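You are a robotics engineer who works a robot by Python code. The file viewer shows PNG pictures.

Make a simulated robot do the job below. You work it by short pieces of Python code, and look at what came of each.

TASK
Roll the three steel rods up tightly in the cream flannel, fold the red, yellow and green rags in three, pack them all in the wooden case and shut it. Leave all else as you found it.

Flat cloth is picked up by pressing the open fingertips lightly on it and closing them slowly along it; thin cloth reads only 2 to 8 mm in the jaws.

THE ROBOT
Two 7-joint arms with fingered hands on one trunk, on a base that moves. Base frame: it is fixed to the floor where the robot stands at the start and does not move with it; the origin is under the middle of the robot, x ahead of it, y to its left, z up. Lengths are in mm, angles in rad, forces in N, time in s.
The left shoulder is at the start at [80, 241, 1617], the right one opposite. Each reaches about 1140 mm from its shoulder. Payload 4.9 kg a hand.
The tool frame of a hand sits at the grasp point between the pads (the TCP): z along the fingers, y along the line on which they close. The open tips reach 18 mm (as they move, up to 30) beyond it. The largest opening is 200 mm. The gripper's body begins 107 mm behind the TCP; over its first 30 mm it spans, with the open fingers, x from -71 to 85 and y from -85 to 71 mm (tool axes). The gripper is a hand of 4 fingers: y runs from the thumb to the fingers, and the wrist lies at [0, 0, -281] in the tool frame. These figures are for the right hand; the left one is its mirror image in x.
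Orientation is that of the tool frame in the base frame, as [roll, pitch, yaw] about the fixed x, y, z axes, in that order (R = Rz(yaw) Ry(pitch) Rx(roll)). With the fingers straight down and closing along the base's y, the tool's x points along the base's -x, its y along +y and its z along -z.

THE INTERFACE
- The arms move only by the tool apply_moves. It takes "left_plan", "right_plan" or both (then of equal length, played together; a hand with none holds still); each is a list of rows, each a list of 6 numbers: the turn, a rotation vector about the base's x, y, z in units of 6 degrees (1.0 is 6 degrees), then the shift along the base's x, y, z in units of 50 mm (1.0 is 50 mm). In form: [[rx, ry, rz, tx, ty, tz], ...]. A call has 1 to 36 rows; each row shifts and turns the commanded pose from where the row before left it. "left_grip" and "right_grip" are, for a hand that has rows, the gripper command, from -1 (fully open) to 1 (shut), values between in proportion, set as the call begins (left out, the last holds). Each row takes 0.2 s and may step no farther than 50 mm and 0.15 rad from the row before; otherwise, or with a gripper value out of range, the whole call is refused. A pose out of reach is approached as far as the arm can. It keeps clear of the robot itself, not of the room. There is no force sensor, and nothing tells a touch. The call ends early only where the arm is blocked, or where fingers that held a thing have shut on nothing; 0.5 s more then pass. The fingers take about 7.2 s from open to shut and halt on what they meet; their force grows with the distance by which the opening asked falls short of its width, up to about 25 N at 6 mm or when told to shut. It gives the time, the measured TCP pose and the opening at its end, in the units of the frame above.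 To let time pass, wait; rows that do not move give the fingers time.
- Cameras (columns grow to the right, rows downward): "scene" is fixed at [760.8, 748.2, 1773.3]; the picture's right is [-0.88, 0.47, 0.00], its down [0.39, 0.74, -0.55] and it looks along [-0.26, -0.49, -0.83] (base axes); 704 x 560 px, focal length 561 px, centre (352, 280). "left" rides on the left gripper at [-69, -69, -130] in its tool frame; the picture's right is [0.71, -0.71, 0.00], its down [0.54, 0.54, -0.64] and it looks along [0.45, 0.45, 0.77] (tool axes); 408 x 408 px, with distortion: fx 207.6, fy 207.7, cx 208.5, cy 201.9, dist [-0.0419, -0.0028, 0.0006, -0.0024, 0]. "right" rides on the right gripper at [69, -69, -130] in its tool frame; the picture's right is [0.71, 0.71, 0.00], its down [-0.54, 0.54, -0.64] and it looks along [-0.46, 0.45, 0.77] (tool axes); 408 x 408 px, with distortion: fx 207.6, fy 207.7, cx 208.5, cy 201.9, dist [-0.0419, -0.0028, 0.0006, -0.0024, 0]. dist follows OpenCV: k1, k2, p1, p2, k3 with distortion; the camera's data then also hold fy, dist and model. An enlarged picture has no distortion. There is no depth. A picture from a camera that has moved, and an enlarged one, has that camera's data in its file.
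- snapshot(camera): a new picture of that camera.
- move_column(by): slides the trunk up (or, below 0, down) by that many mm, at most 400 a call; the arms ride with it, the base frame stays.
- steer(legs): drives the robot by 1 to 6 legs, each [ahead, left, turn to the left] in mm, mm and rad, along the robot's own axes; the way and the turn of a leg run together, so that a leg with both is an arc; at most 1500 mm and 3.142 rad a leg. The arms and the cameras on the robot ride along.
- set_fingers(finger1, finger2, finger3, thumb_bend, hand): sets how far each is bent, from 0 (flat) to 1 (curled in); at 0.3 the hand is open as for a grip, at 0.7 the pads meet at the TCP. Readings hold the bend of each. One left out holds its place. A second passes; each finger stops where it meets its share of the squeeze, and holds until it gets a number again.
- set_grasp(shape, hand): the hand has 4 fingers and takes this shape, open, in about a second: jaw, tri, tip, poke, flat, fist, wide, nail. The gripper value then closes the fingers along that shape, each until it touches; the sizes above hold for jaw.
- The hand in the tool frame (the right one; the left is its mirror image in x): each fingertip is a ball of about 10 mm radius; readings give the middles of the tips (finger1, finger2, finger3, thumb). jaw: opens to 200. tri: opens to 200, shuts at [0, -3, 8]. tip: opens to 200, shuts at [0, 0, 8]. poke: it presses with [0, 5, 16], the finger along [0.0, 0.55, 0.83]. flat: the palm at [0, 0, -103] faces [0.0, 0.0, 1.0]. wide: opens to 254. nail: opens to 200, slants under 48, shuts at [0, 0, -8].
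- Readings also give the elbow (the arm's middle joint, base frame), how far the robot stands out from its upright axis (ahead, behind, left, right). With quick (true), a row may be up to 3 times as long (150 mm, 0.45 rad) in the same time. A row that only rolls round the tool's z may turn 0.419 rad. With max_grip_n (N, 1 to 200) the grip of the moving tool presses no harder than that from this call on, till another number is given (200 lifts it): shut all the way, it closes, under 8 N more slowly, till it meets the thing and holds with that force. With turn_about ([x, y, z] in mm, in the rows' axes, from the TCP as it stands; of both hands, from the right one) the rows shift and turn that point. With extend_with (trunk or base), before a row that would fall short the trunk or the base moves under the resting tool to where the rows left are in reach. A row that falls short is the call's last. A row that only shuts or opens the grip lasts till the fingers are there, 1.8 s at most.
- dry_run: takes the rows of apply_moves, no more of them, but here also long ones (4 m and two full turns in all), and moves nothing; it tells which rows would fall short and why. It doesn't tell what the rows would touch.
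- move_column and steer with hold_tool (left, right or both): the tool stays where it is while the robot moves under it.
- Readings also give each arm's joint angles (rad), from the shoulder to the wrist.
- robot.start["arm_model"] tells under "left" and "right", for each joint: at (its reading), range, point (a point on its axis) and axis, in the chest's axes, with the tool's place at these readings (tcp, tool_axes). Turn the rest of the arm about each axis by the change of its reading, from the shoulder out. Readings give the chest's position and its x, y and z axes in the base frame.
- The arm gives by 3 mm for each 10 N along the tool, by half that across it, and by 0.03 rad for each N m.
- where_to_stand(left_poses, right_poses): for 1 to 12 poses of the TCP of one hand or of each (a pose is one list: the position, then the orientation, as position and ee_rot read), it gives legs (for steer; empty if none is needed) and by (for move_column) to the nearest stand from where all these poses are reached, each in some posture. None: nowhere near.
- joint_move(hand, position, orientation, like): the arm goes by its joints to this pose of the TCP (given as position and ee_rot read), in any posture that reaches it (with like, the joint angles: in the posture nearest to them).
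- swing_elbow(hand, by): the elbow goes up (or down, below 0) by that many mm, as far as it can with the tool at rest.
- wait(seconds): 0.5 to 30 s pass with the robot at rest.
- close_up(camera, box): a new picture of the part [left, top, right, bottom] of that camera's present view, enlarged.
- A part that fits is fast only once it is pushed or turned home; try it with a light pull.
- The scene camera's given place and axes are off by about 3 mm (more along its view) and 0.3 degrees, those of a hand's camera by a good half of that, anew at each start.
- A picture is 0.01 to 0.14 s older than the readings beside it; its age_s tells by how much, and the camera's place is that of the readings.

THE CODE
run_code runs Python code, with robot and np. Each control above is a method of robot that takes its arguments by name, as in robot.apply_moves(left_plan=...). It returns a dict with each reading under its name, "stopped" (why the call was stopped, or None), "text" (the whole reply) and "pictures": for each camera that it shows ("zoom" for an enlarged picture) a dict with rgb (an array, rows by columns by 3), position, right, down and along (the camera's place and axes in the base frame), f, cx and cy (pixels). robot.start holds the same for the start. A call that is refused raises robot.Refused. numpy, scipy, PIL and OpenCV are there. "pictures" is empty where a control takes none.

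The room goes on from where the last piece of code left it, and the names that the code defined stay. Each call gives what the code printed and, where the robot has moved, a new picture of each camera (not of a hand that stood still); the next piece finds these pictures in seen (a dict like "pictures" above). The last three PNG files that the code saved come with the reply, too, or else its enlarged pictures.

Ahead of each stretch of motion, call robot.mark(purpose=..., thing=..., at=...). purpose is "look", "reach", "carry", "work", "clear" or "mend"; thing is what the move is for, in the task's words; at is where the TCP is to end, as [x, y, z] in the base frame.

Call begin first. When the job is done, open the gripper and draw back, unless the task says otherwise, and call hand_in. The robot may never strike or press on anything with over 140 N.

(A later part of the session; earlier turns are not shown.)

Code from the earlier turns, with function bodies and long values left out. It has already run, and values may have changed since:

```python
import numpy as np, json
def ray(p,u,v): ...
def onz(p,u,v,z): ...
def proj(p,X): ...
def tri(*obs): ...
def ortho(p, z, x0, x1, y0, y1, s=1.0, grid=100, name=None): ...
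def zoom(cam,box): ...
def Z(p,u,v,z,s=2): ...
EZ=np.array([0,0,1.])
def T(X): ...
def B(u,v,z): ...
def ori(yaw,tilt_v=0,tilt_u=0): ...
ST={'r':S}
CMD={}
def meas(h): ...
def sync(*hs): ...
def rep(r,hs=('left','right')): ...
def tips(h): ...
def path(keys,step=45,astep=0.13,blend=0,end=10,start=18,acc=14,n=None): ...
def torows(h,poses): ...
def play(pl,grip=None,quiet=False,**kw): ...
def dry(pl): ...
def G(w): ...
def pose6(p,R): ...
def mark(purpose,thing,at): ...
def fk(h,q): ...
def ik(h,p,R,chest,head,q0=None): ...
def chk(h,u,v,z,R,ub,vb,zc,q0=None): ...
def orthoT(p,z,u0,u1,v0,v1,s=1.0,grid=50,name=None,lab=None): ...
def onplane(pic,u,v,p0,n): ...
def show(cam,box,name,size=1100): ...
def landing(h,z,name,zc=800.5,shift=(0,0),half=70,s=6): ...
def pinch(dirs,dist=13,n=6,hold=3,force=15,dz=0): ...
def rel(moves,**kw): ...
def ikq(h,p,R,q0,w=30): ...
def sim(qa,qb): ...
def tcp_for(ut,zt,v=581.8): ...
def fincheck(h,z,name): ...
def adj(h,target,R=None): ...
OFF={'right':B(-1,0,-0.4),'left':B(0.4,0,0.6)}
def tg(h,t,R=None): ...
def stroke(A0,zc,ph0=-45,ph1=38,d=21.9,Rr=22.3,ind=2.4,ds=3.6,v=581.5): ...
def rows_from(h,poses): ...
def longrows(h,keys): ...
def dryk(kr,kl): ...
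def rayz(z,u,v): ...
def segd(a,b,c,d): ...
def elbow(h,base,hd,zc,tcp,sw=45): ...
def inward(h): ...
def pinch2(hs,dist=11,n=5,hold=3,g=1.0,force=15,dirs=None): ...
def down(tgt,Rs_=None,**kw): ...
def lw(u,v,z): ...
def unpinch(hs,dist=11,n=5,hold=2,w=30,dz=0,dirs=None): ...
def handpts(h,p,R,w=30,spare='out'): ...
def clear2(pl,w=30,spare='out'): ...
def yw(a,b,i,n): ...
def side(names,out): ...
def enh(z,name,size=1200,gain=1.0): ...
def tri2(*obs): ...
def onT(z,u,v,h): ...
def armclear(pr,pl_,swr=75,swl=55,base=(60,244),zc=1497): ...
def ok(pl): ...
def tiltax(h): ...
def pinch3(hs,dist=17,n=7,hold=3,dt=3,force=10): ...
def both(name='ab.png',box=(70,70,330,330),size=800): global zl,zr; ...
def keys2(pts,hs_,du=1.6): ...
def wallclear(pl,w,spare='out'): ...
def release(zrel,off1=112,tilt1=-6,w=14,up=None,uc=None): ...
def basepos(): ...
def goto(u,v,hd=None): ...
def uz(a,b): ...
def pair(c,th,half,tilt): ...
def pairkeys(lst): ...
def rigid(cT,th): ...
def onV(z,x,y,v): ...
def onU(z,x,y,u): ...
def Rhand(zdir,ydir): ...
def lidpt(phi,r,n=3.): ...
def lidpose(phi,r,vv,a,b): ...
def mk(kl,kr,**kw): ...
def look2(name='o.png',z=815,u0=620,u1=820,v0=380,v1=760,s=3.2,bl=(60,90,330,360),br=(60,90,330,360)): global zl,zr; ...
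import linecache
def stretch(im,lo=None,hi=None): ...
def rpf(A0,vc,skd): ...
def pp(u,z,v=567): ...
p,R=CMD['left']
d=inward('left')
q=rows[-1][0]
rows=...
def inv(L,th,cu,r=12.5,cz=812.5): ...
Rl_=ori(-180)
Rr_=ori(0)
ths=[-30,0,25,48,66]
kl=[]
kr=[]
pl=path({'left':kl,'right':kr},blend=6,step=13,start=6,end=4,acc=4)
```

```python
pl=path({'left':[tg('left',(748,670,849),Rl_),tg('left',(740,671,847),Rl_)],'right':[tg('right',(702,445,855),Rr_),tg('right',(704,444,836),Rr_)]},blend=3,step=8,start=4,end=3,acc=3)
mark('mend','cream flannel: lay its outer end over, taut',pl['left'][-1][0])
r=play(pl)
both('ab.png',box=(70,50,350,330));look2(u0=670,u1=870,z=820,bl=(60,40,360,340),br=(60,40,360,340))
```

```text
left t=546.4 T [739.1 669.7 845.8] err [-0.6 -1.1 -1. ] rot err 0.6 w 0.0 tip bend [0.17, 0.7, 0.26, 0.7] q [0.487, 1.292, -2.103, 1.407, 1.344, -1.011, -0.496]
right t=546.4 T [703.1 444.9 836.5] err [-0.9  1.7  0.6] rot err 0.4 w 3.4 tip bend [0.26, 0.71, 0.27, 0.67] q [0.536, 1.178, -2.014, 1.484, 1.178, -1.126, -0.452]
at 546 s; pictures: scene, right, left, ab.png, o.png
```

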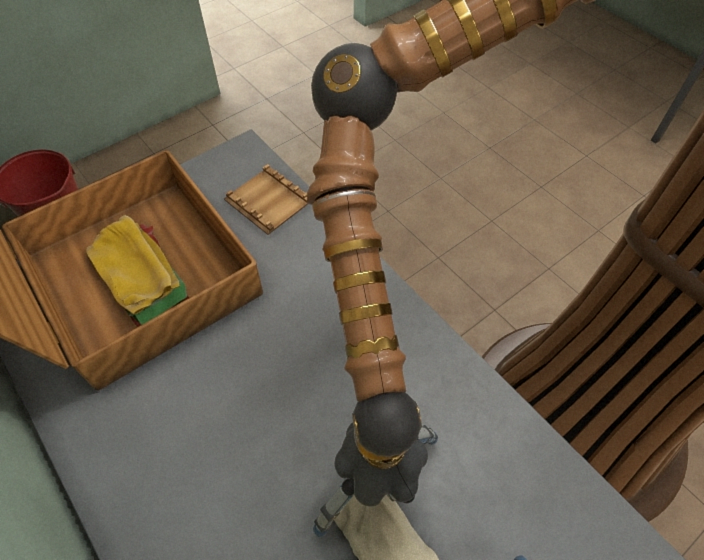

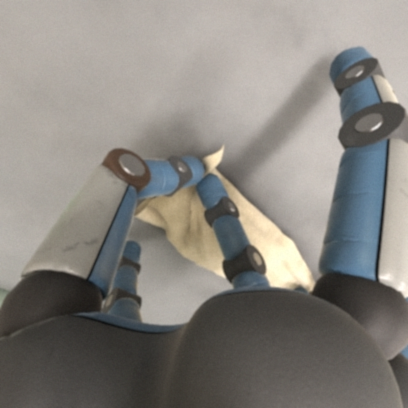

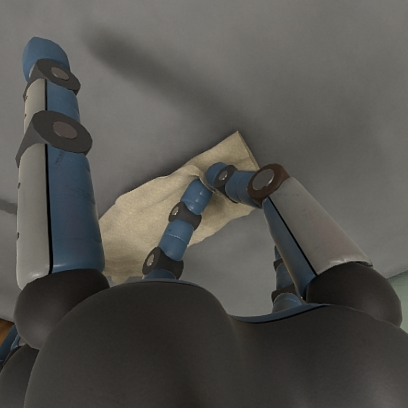

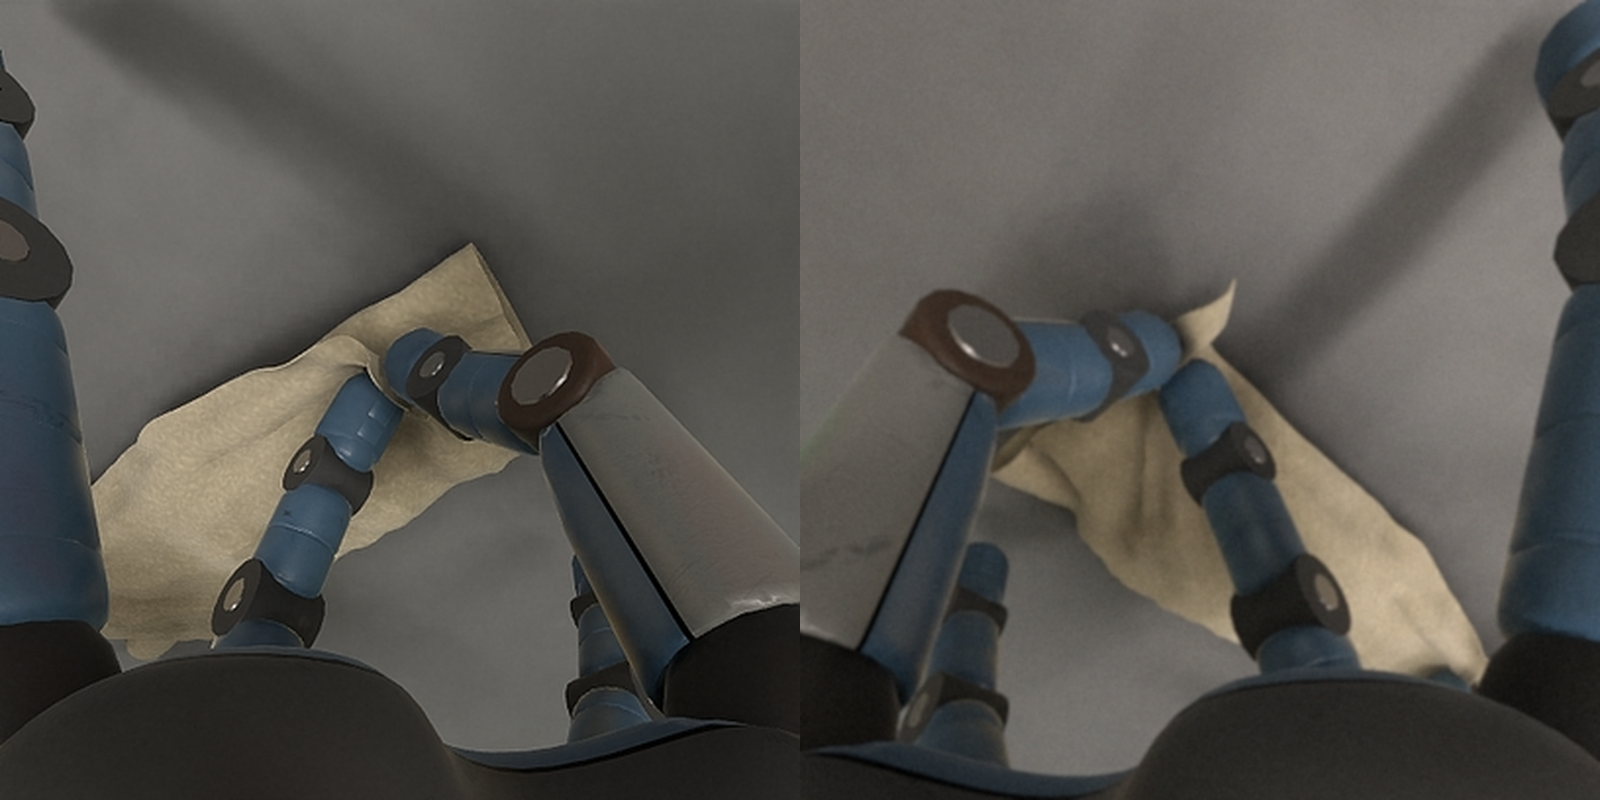

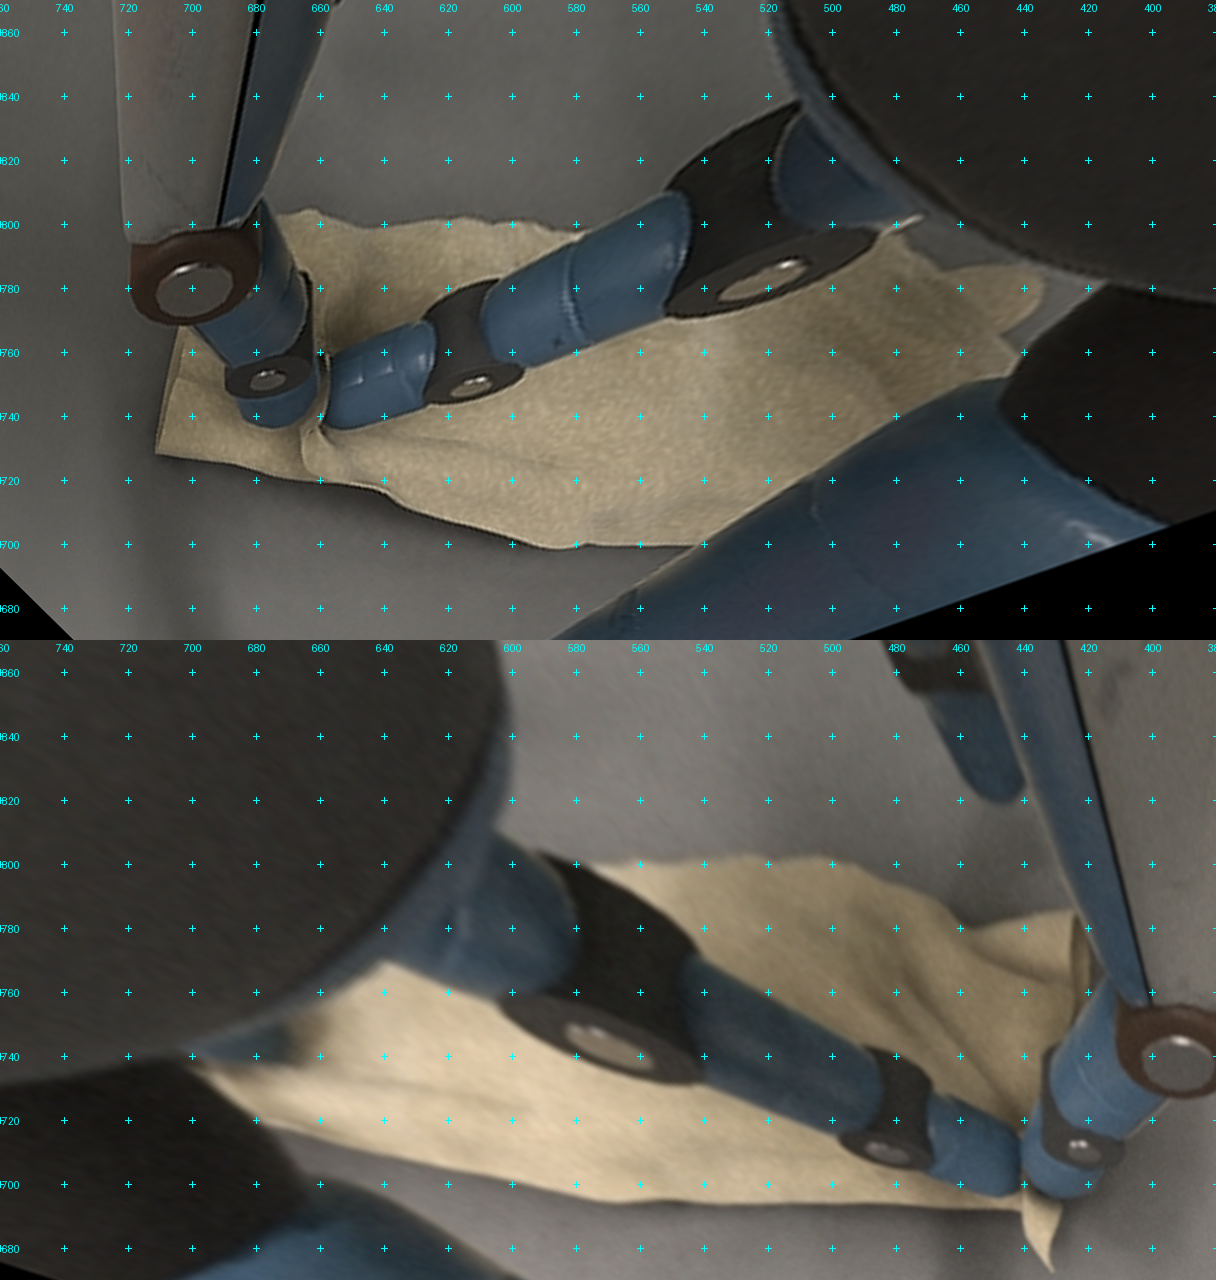

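```python
mark('clear','cream flannel',B(725,690,900))
pl={}
for h in ('left','right'):
    p,R=CMD[h];d=-inward(h)
    pl[h]=[(p+d*13*min(1,(i+1)/5)+EZ*z,R) for i,z in enumerate((0,0,0,1,3,8,18))]
r=play(pl,grip={'left':G(100),'right':G(34)},quiet=True)
pl=path({'left':[(CMD['left'][0]+B(-2,0,22),Rl_),tg('left',(722,660,905),Rl_)],'right':[(CMD['right'][0]+B(0,-12,30),Rr_),tg('right',(735,370,915),ori(20))]},blend=8,step=22,start=12,end=8)
print(clear2(pl,80))
r=play(pl)
both('ab.png',box=(50,50,350,350));look2(u0=670,u1=870,z=818,bl=(40,40,360,360),br=(60,60,360,360))
```

```text
[87, 93, 100, 107, 116, 119]
left t=550.5 T [721.7 660.2 904. ] err [-0.1  0.5 -0.8] rot err 0.1 w 101.0 tip bend [0.0, 0.5, 0.0, 0.5] q [0.522, 1.377, -2.077, 1.571, 1.34, -1.073, -0.407]
right t=550.5 T [734.6 370.8 915. ] err [-0.4  1.6  0.1] rot err 0.2 w 34.5 tip bend [0.0, 0.63, 0.0, 0.63] q [0.658, 1.33, -2.0, 1.574, 1.302, -1.152, -0.894]
at 550 s; pictures: scene, right, left, ab.png, o.png
```

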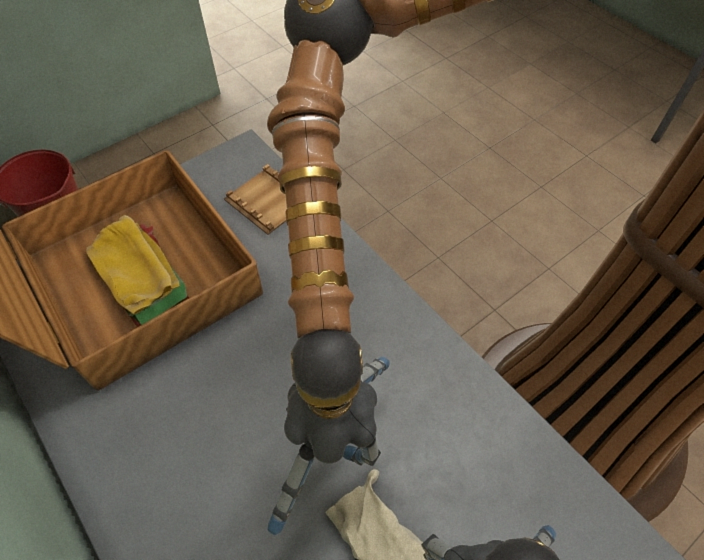

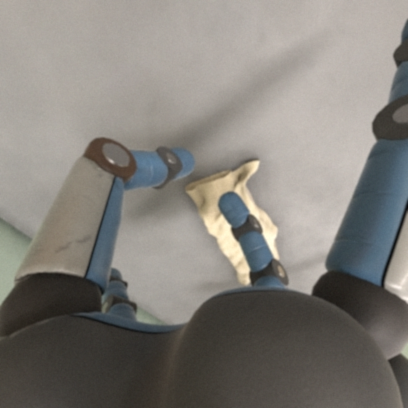

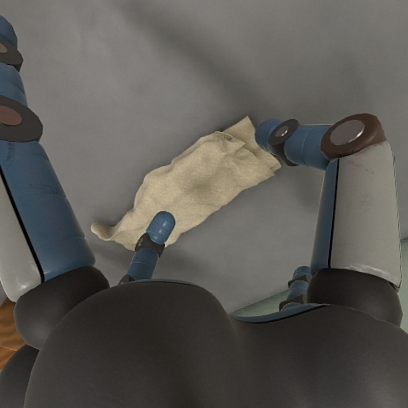

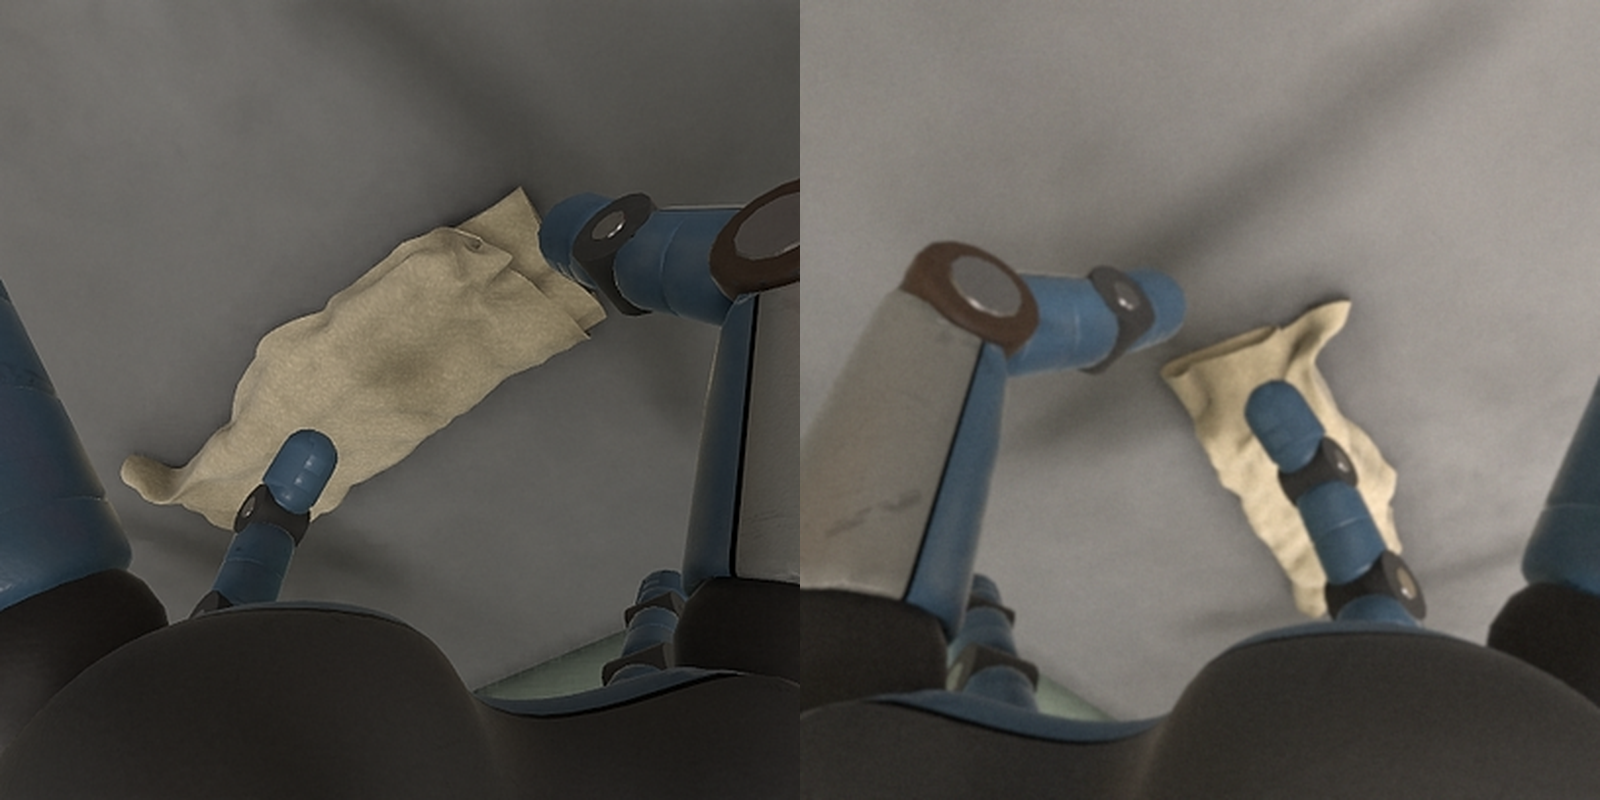

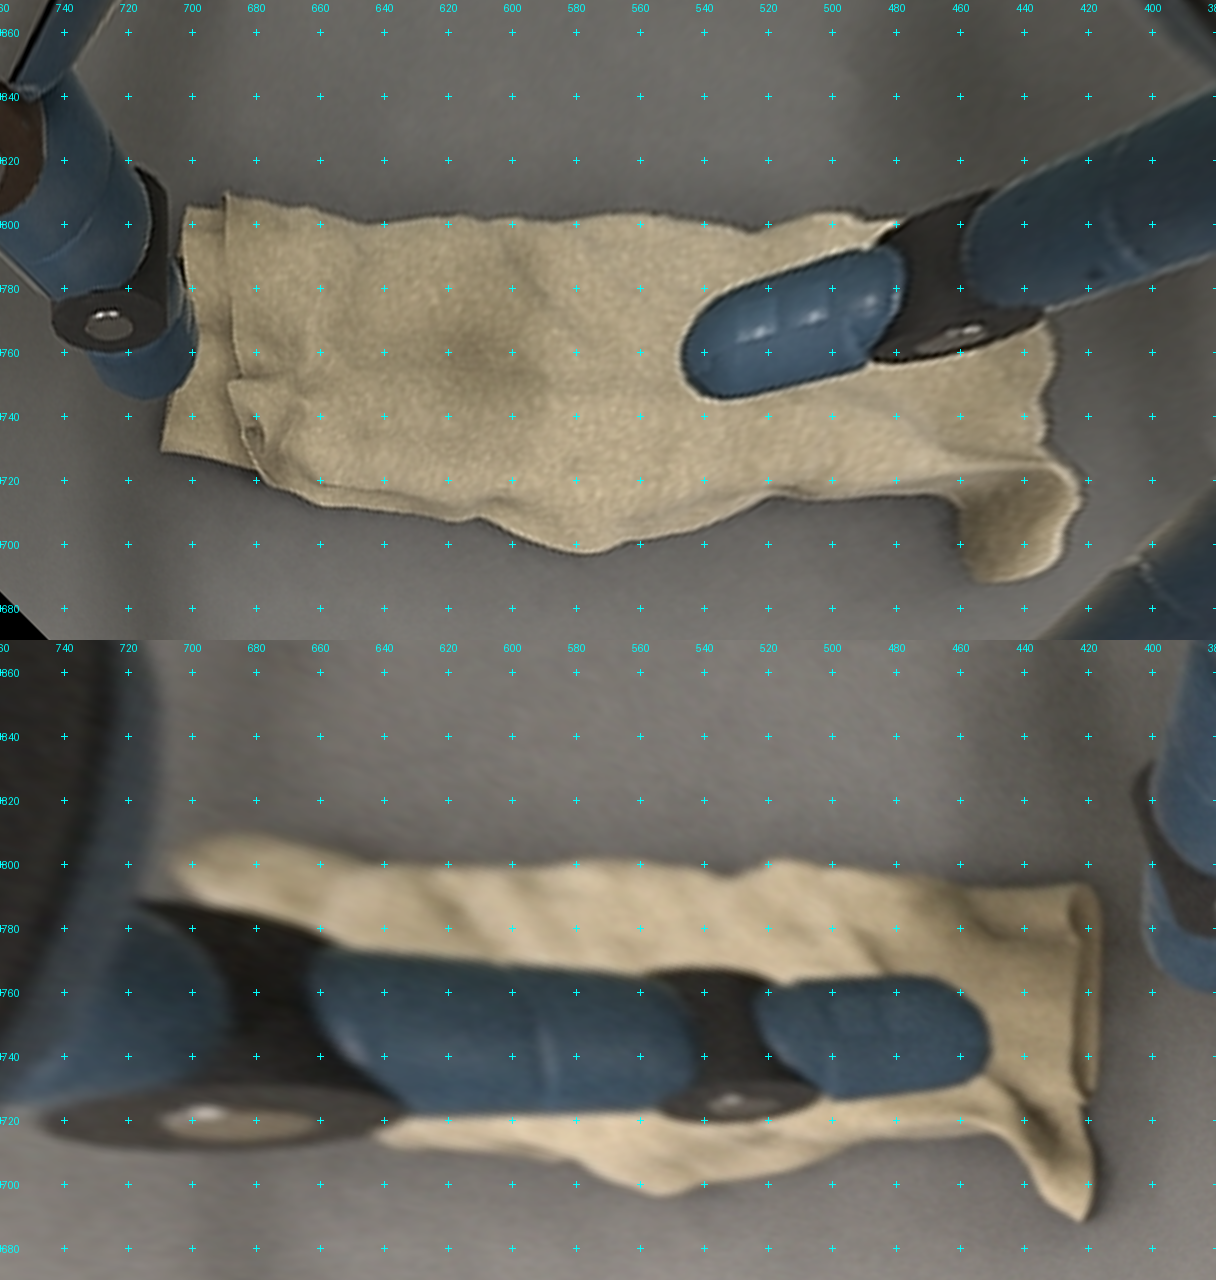

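```python
OFF['left']=np.array([0.0,0.2,-0.6])
A0=743.0;rp=rpf(A0,570,-0.3);Rst=ori(-180.3)
pts,adv=stroke(A0,834.0,ph0=-48,ph1=24);print(len(pts),adv,pts[0],pts[-1])
u0,z0=pts[0];u1,z1=pts[-1]
pa=path({'left':[tg('left',(724,610,890),Rst),tg('left',rp(u0,z0+26),Rst)],'right':[tg('right',(770,310,922),ori(35)),tg('right',(800,270,925),ori(45))]},blend=10,step=22,start=10,end=8)
seq=[(u0,z0+16),(u0-.5,z0+9),(u0-1,z0+3)]+pts+[(u1+1,z1+6),(u1-3,z1+18),(u1-12,z1+38),(u1-22,z1+56),(u1-30,z1+66)]
pb={'left':[tg('left',rp(u,z),Rst) for u,z in seq]}
print(clear2(pa,100),ok(pa))
mark('reach','cream flannel with the rods',pa['left'][-1][0])
r=play(pa,quiet=True)
print(ok(pb))
mark('work','cream flannel with the rods: roll it tight',pb['left'][-1][0])
r=play(pb)
both('ab.png',box=(60,20,400,360));look2(u0=720,u1=920,z=816,bl=(80,0,408,330),br=(120,190,260,330))
```

```text
22 73.80698575563237 (np.float64(726.4278703918541), np.float64(824.2216125218025)) (np.float64(869.6772128962226), np.float64(829.67206370543))
[114, 120, 127, 134, 141, 149, 153] True
True
left t=559.3 T [840.2 569.9 902.8] err [ 0.5  0.6 -1.7] rot err 0.3 w 99.5 tip bend [0.0, 0.5, 0.0, 0.5] q [0.201, 1.295, -1.916, 1.021, 1.494, -1.133, -0.677]
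at 559 s; pictures: scene, right, left, ab.png, o.png
```

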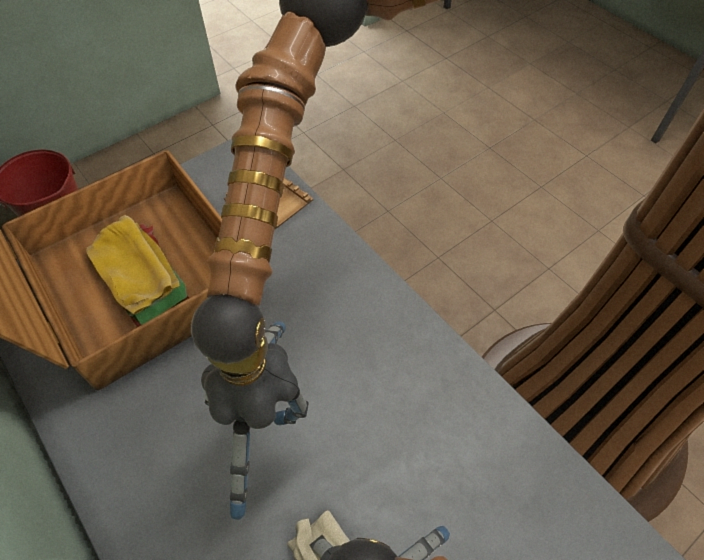

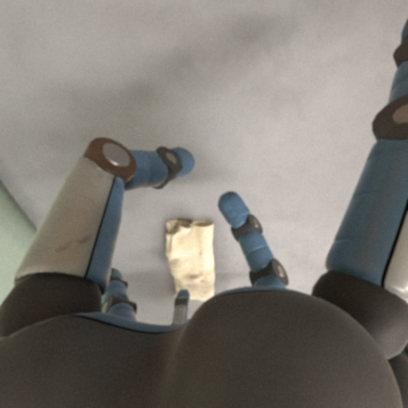

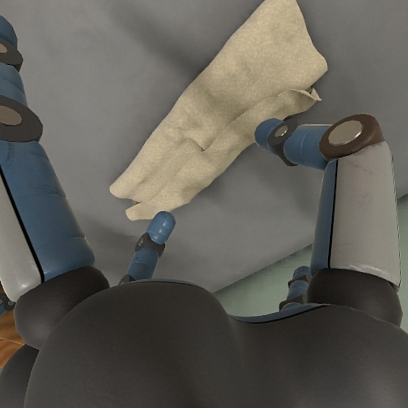

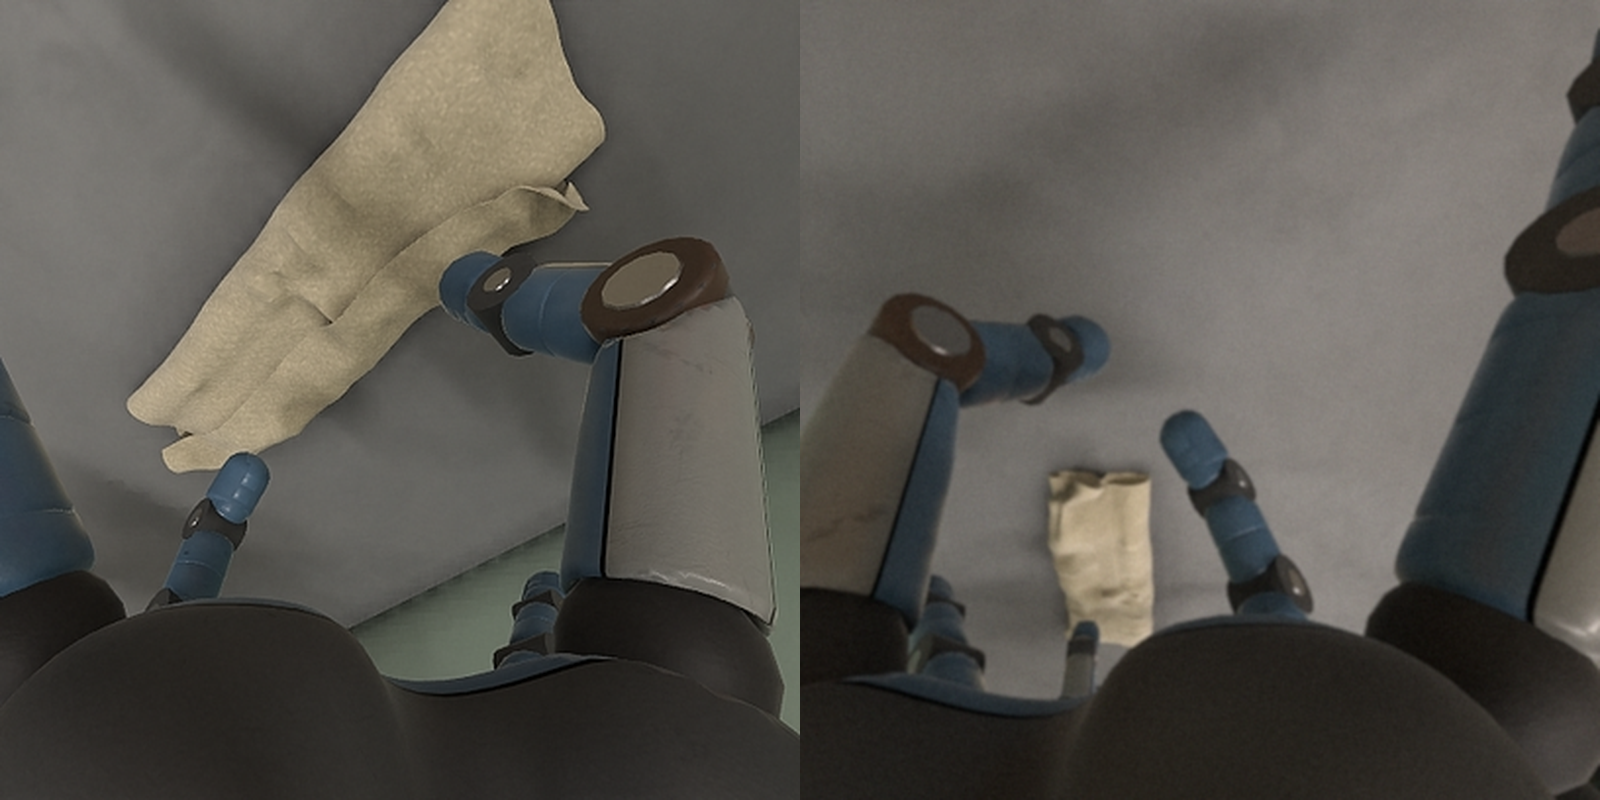

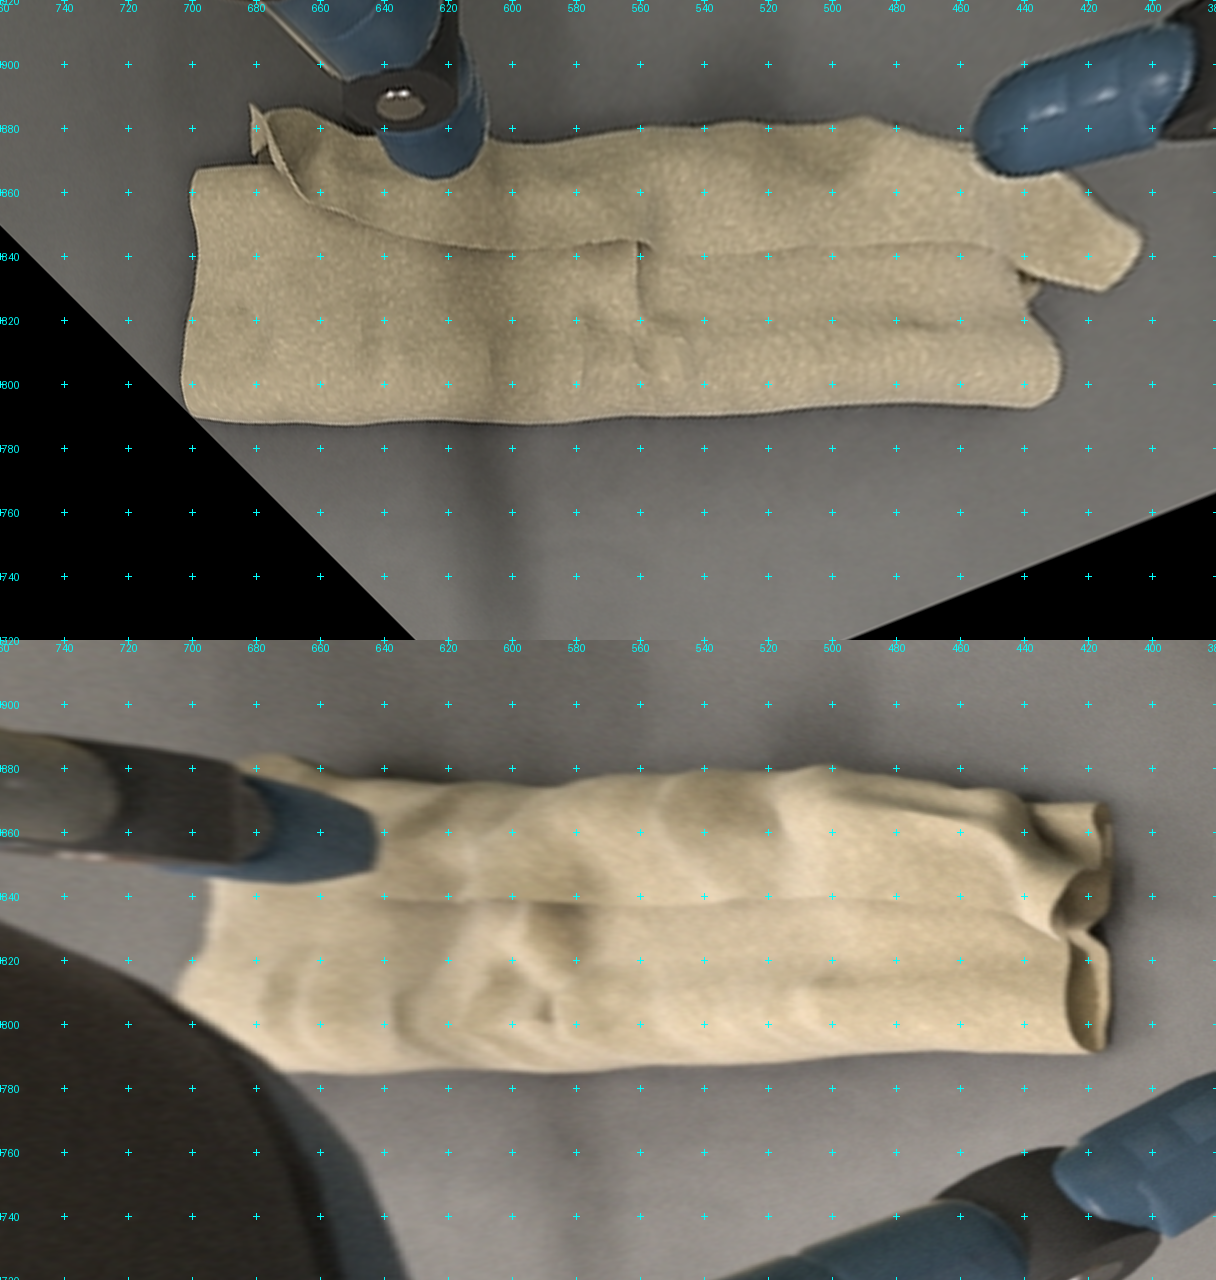

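```python
zq=show('right',(155,212,225,282),'a.png',1000)
za=zoom('left',(100,0,340,240))
stretch(orthoT(za,822,770,900,400,720,s=4.4,grid=10)).save('b.png')
print(T(np.array(za['position'])),T(np.array(zq['position'])))
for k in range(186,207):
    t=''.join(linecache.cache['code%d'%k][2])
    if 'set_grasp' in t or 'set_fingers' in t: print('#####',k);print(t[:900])
```

```text
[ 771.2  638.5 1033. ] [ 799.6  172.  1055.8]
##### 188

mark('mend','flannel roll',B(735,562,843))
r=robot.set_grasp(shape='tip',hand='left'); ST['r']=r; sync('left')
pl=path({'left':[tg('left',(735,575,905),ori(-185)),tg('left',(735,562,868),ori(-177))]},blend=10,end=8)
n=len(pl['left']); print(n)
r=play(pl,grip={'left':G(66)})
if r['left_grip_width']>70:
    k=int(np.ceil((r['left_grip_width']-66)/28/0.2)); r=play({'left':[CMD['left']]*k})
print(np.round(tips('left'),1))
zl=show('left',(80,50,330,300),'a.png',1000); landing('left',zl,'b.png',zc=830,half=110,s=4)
at 559 s; pictures: a.png, b.png
```

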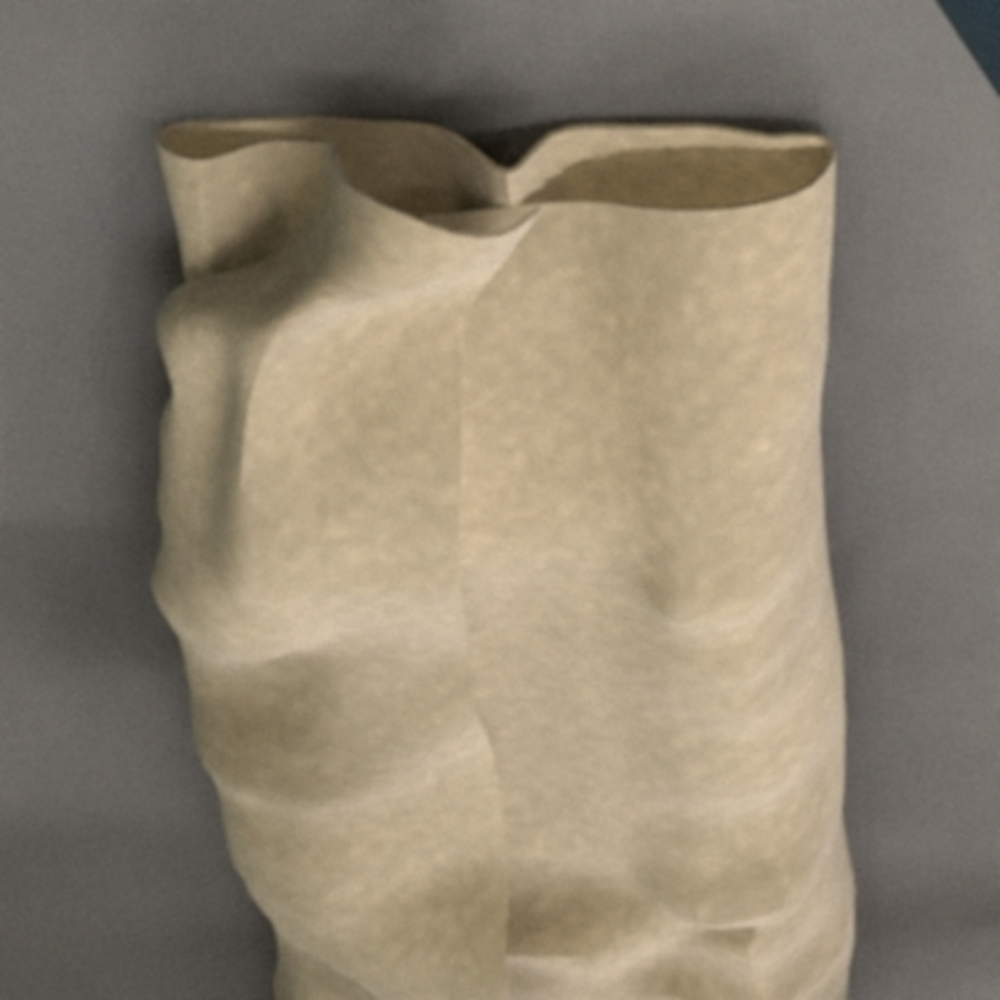

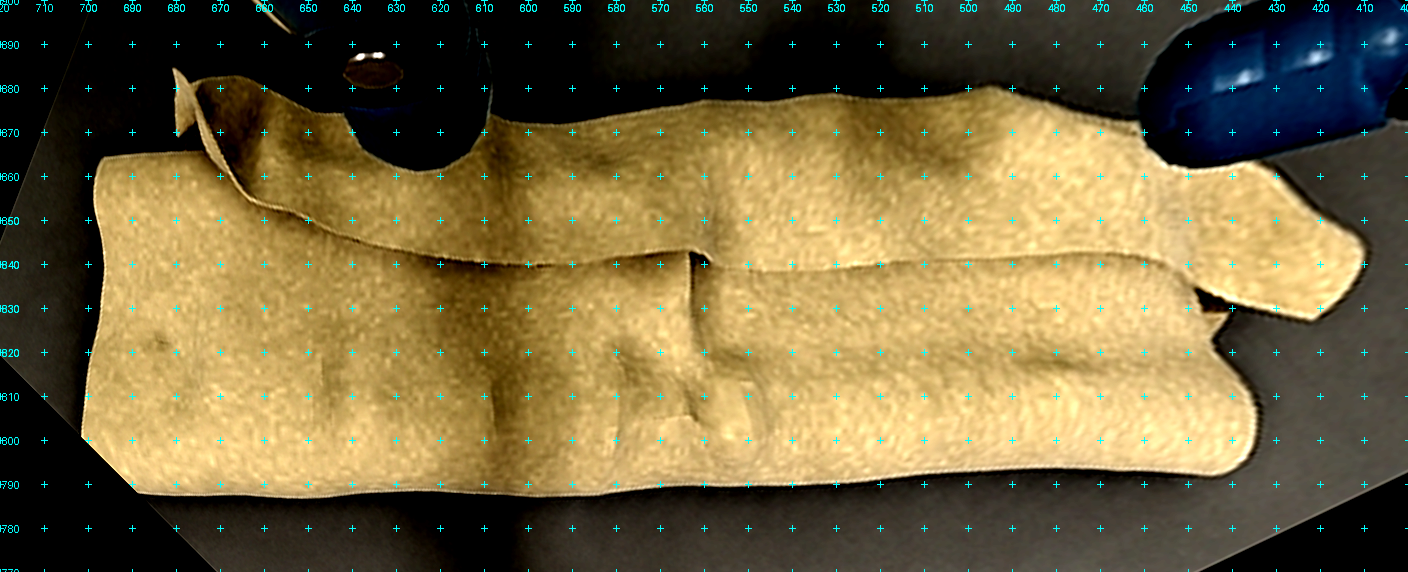

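```python
Rw=ori(-178.4,-6)
def wp(u,z,R=Rw,v=570):   # tip-centre midpoint -> command
    return (B(u,v,z)-R.apply([0,0,8.2])-OFF['left']+EZ*0.4,R)
k1=[wp(868,880,ori(-179.5,-3)),wp(892,850),wp(893,813.5)]
pa=path({'left':k1},blend=6,step=18,start=10,end=6,acc=6)
tr=[(887,813),(880,813),(874,813.5),(870.5,817),(868,821.5),(864.5,825),(860,826.5),(855,828),(850,829.2),(844.5,830.4),(839,831.3),(833,831.8),(827,832),(821,831.9),(815,831.6),(809,831.2),(805,831.5),(803,838),(803,852),(803,872),(803,888)]
pl={'left':pa['left']+[wp(u,z) for u,z in tr]}
print(len(pl['left']),ok(pl),min(clear2(pl,100)))
mark('work','cream flannel: wipe its outer end tight',pl['left'][-1][0])
r=play(pl)
za=show('left',(60,0,380,320),'a.png',1000)
stretch(orthoT(za,820,740,900,400,720,s=4.4,grid=10)).save('b.png')
zq=show('right',(160,210,240,290),'c.png',900)
```

```text
29 True 96
left t=565.5 T [802.7 570.9 896.2] err [ 0.6  1.1 -1. ] rot err 0.0 w 100.0 tip bend [0.0, 0.5, 0.0, 0.5] q [0.29, 1.332, -2.012, 1.292, 1.33, -1.038, -0.398]
at 565 s; pictures: scene, left, a.png, b.png, c.png
```

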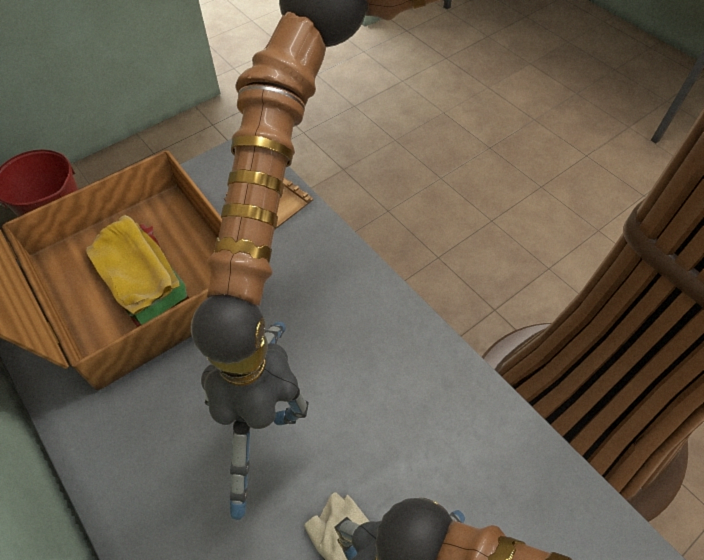

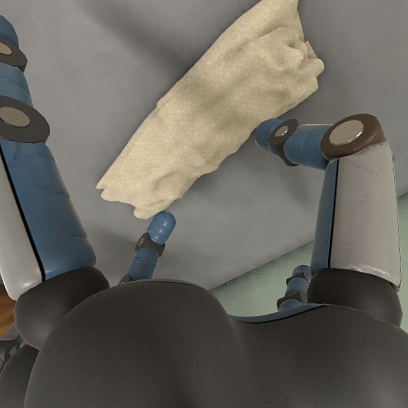

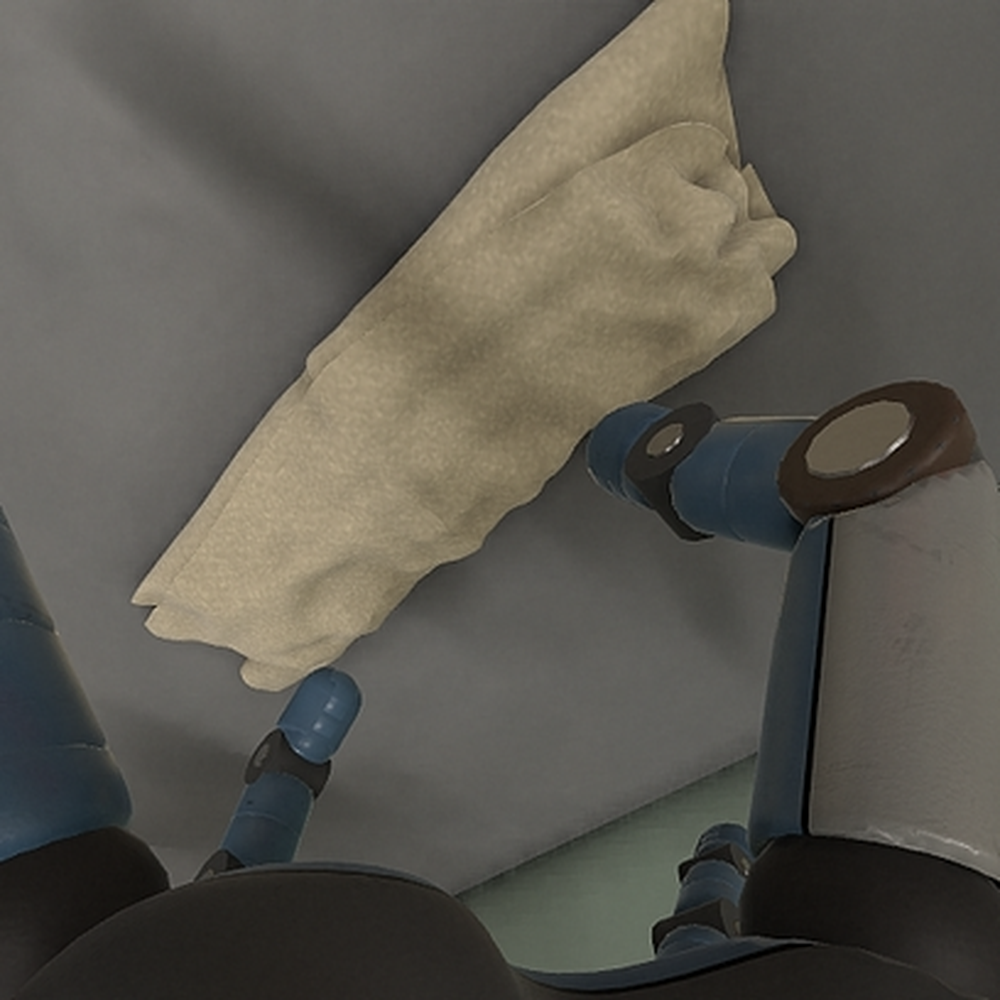

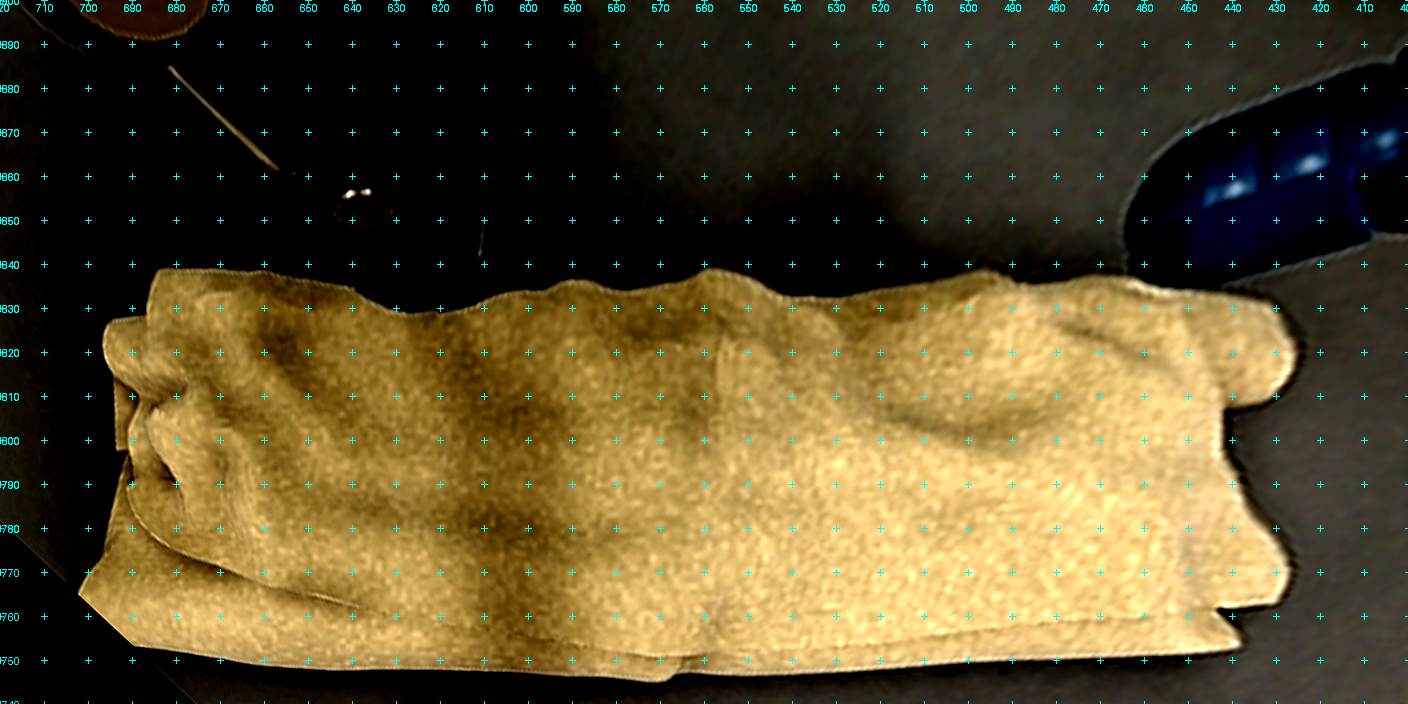

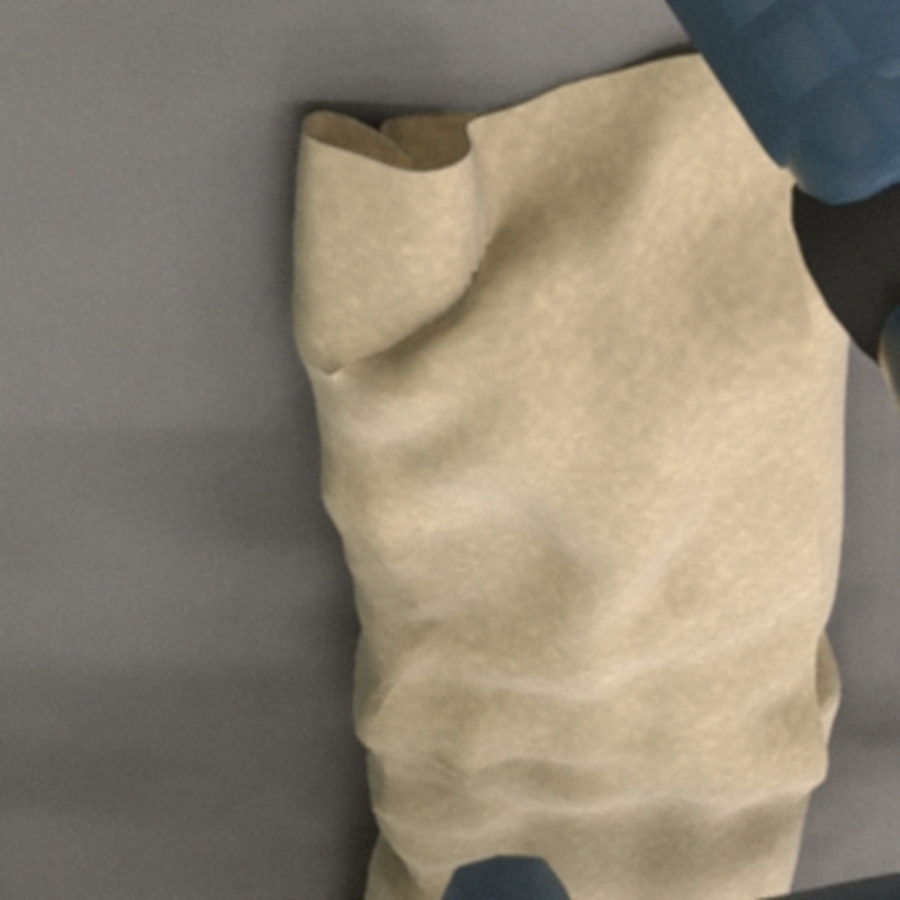

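```python
def P6(p,R): return [float(x) for x in p]+[float(x) for x in R.as_euler('xyz')]
def wts(**kw):
    r=robot.where_to_stand(**{k+'_poses':[P6(*x) for x in v] for k,v in kw.items()});return r['text'][:400]
for uu in (860,900,940):
    for yaw in (-90,90):
        print(uu,yaw,wts(right=[(B(uu,570,819),ori(yaw)),(B(742,-184,828),ori(yaw)),(B(780,100,960),ori(yaw))]))
print('left stroke',wts(left=[(B(975,570,835),ori(-180,-5))]))
print('right stroke',wts(right=[(B(975,570,835),ori(0,-5))]))
lp=[lidpose(102.6,220,-22,28,20),lidpose(80,245,-22,20,15),lidpose(55,280,-22,5,5),lidpose(30,310,-22,-12,10),lidpose(5,330,-14,-28,10)]
print('lid right',wts(right=lp));print('lid left',wts(left=lp))
```

```text
860 -90 legs: [[225.0, 0.0, 0.0]]
by: -100.0
860 90 legs: [[225.0, 0.0, 0.0]]
by: -100.0
900 -90 legs: [[225.0, 0.0, 0.0]]
by: -100.0
900 90 legs: [[225.0, 0.0, 0.0]]
by: -100.0
940 -90 legs: [[300.0, 0.0, 0.0]]
by: 0.0
940 90 legs: [[300.0, 0.0, 0.0]]
by: 0.0
left stroke legs: [[225.0, 0.0, 0.0]]
by: -100.0
right stroke legs: [[225.0, 75.0, 0.0]]
by: -100.0
lid right legs: [[150.0, 0.0, 0.0]]
by: -100.0
lid left legs: [[225.0, -225.0, 0.0], [0.0, 0.0, -0.262]]
by: 0.0
at 565 s; pictures: scene
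```

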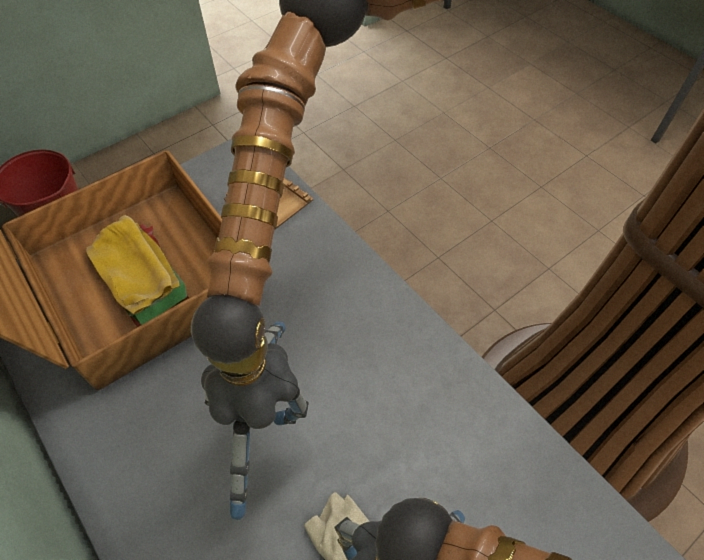

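```python
am=robot.start['arm_model'];r=ST['r']
print([k for k in r if k not in('pictures','text')])
cp=np.array(r['chest_position'] if 'chest_position' in r else r['chest position']);ca=np.array(r['chest_axes'] if 'chest_axes' in r else r['chest axes'])
for h in ('left','right'):
    J=am[h]['joints'] if 'joints' in am[h] else am[h]
    print(h,str(J)[:900])
```

```text
['stopped', 't', 'left_position', 'left_ee_rot', 'left_grip_width', 'left_shape', 'left_bend', 'left_fingertips', 'left_joint angles', 'left_elbow', 'right_position', 'right_ee_rot', 'right_grip_width', 'right_shape', 'right_bend', 'right_fingertips', 'right_joint angles', 'right_elbow', "left joints allow a turn about the tool's z of", 'trunk travel left (down, up)', 'robot x, y, heading', 'stands out', 'chest position', 'chest axes']
left {'at': [-1.2617, -0.78435, 1.12347, 2.13297, 0.69586, -1.68791, 1.95669], 'range': [[-1.8675, 1.8675], [-1.15192, 2.16421], [-2.56563, 2.56563], [0.03491, 2.56563], [-2.86234, 2.86234], [-2.00713, 2.00713], [-3.00197, 3.00197]], 'point': [[74.8, 241.1, 110.7], [75.1, 241.1, 0.4], [46.6, 331.3, -94.7], [19.4, 541.2, -329.0], [154.5, 515.1, -344.5], [412.6, 410.3, -310.4], [413.0, 410.2, -380.4]], 'axis': [[-0.003, 0.0001, 1.0], [-0.9526, -0.3042, -0.0029], [0.2127, -0.6728, 0.7086], [-0.2161, -0.7396, -0.6374], [-0.9197, 0.3734, -0.1215], [-0.376, -0.9266, -0.0015], [-0.005, 0.0004, 1.0]], 'slides': [False, False, False, False, False, False, False], 'tcp': [414.1, 410.2, -591.1], 'tool_axes': [[-1.0, -0.0003, -0.005], [-0.0003, 1.0, -0.0004], [0.005, -0.0004, -1.0]]}
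right {'at': [1.06971, 0.79762, -1.24233, 1.39103, 0.74962, -1.67133, -1.4282], 'range': [[-1.8675, 1.8675], [-1.15192, 2.16421], [-2.56563, 2.56563], [0.03491, 2.56563], [-2.86234, 2.86234], [-2.00713, 2.00713], [-3.00197, 3.00197]], 'point': [[74.8, -240.8, 110.7], [75.1, -240.8, 0.4], [121.5, -325.0, -93.2], [268.6, -510.9, -301.8], [405.8, -519.8, -318.0], [682.1, -480.3, -288.5], [682.5, -480.2, -358.5]], 'axis': [[0.003, -0.0001, -1.0], [-0.877, -0.4804, -0.0026], [0.3459, -0.6277, -0.6974], [0.0326, -0.7348, 0.6775], [0.9844, 0.1407, 0.1052], [0.1415, -0.9899, 0.0], [0.0049, 0.0007, -1.0]], 'slides': [False, False, False, False, False, False, False], 'tcp': [683.5, -480.1, -569.2], 'tool_axes': [[-1.0, 0.0007, -0.0049], [0.0007, 1.0, 0.0007], [0.0049, 0.0007, -1.0]]}
at 565 s; pictures: none, as the robot has not moved
```

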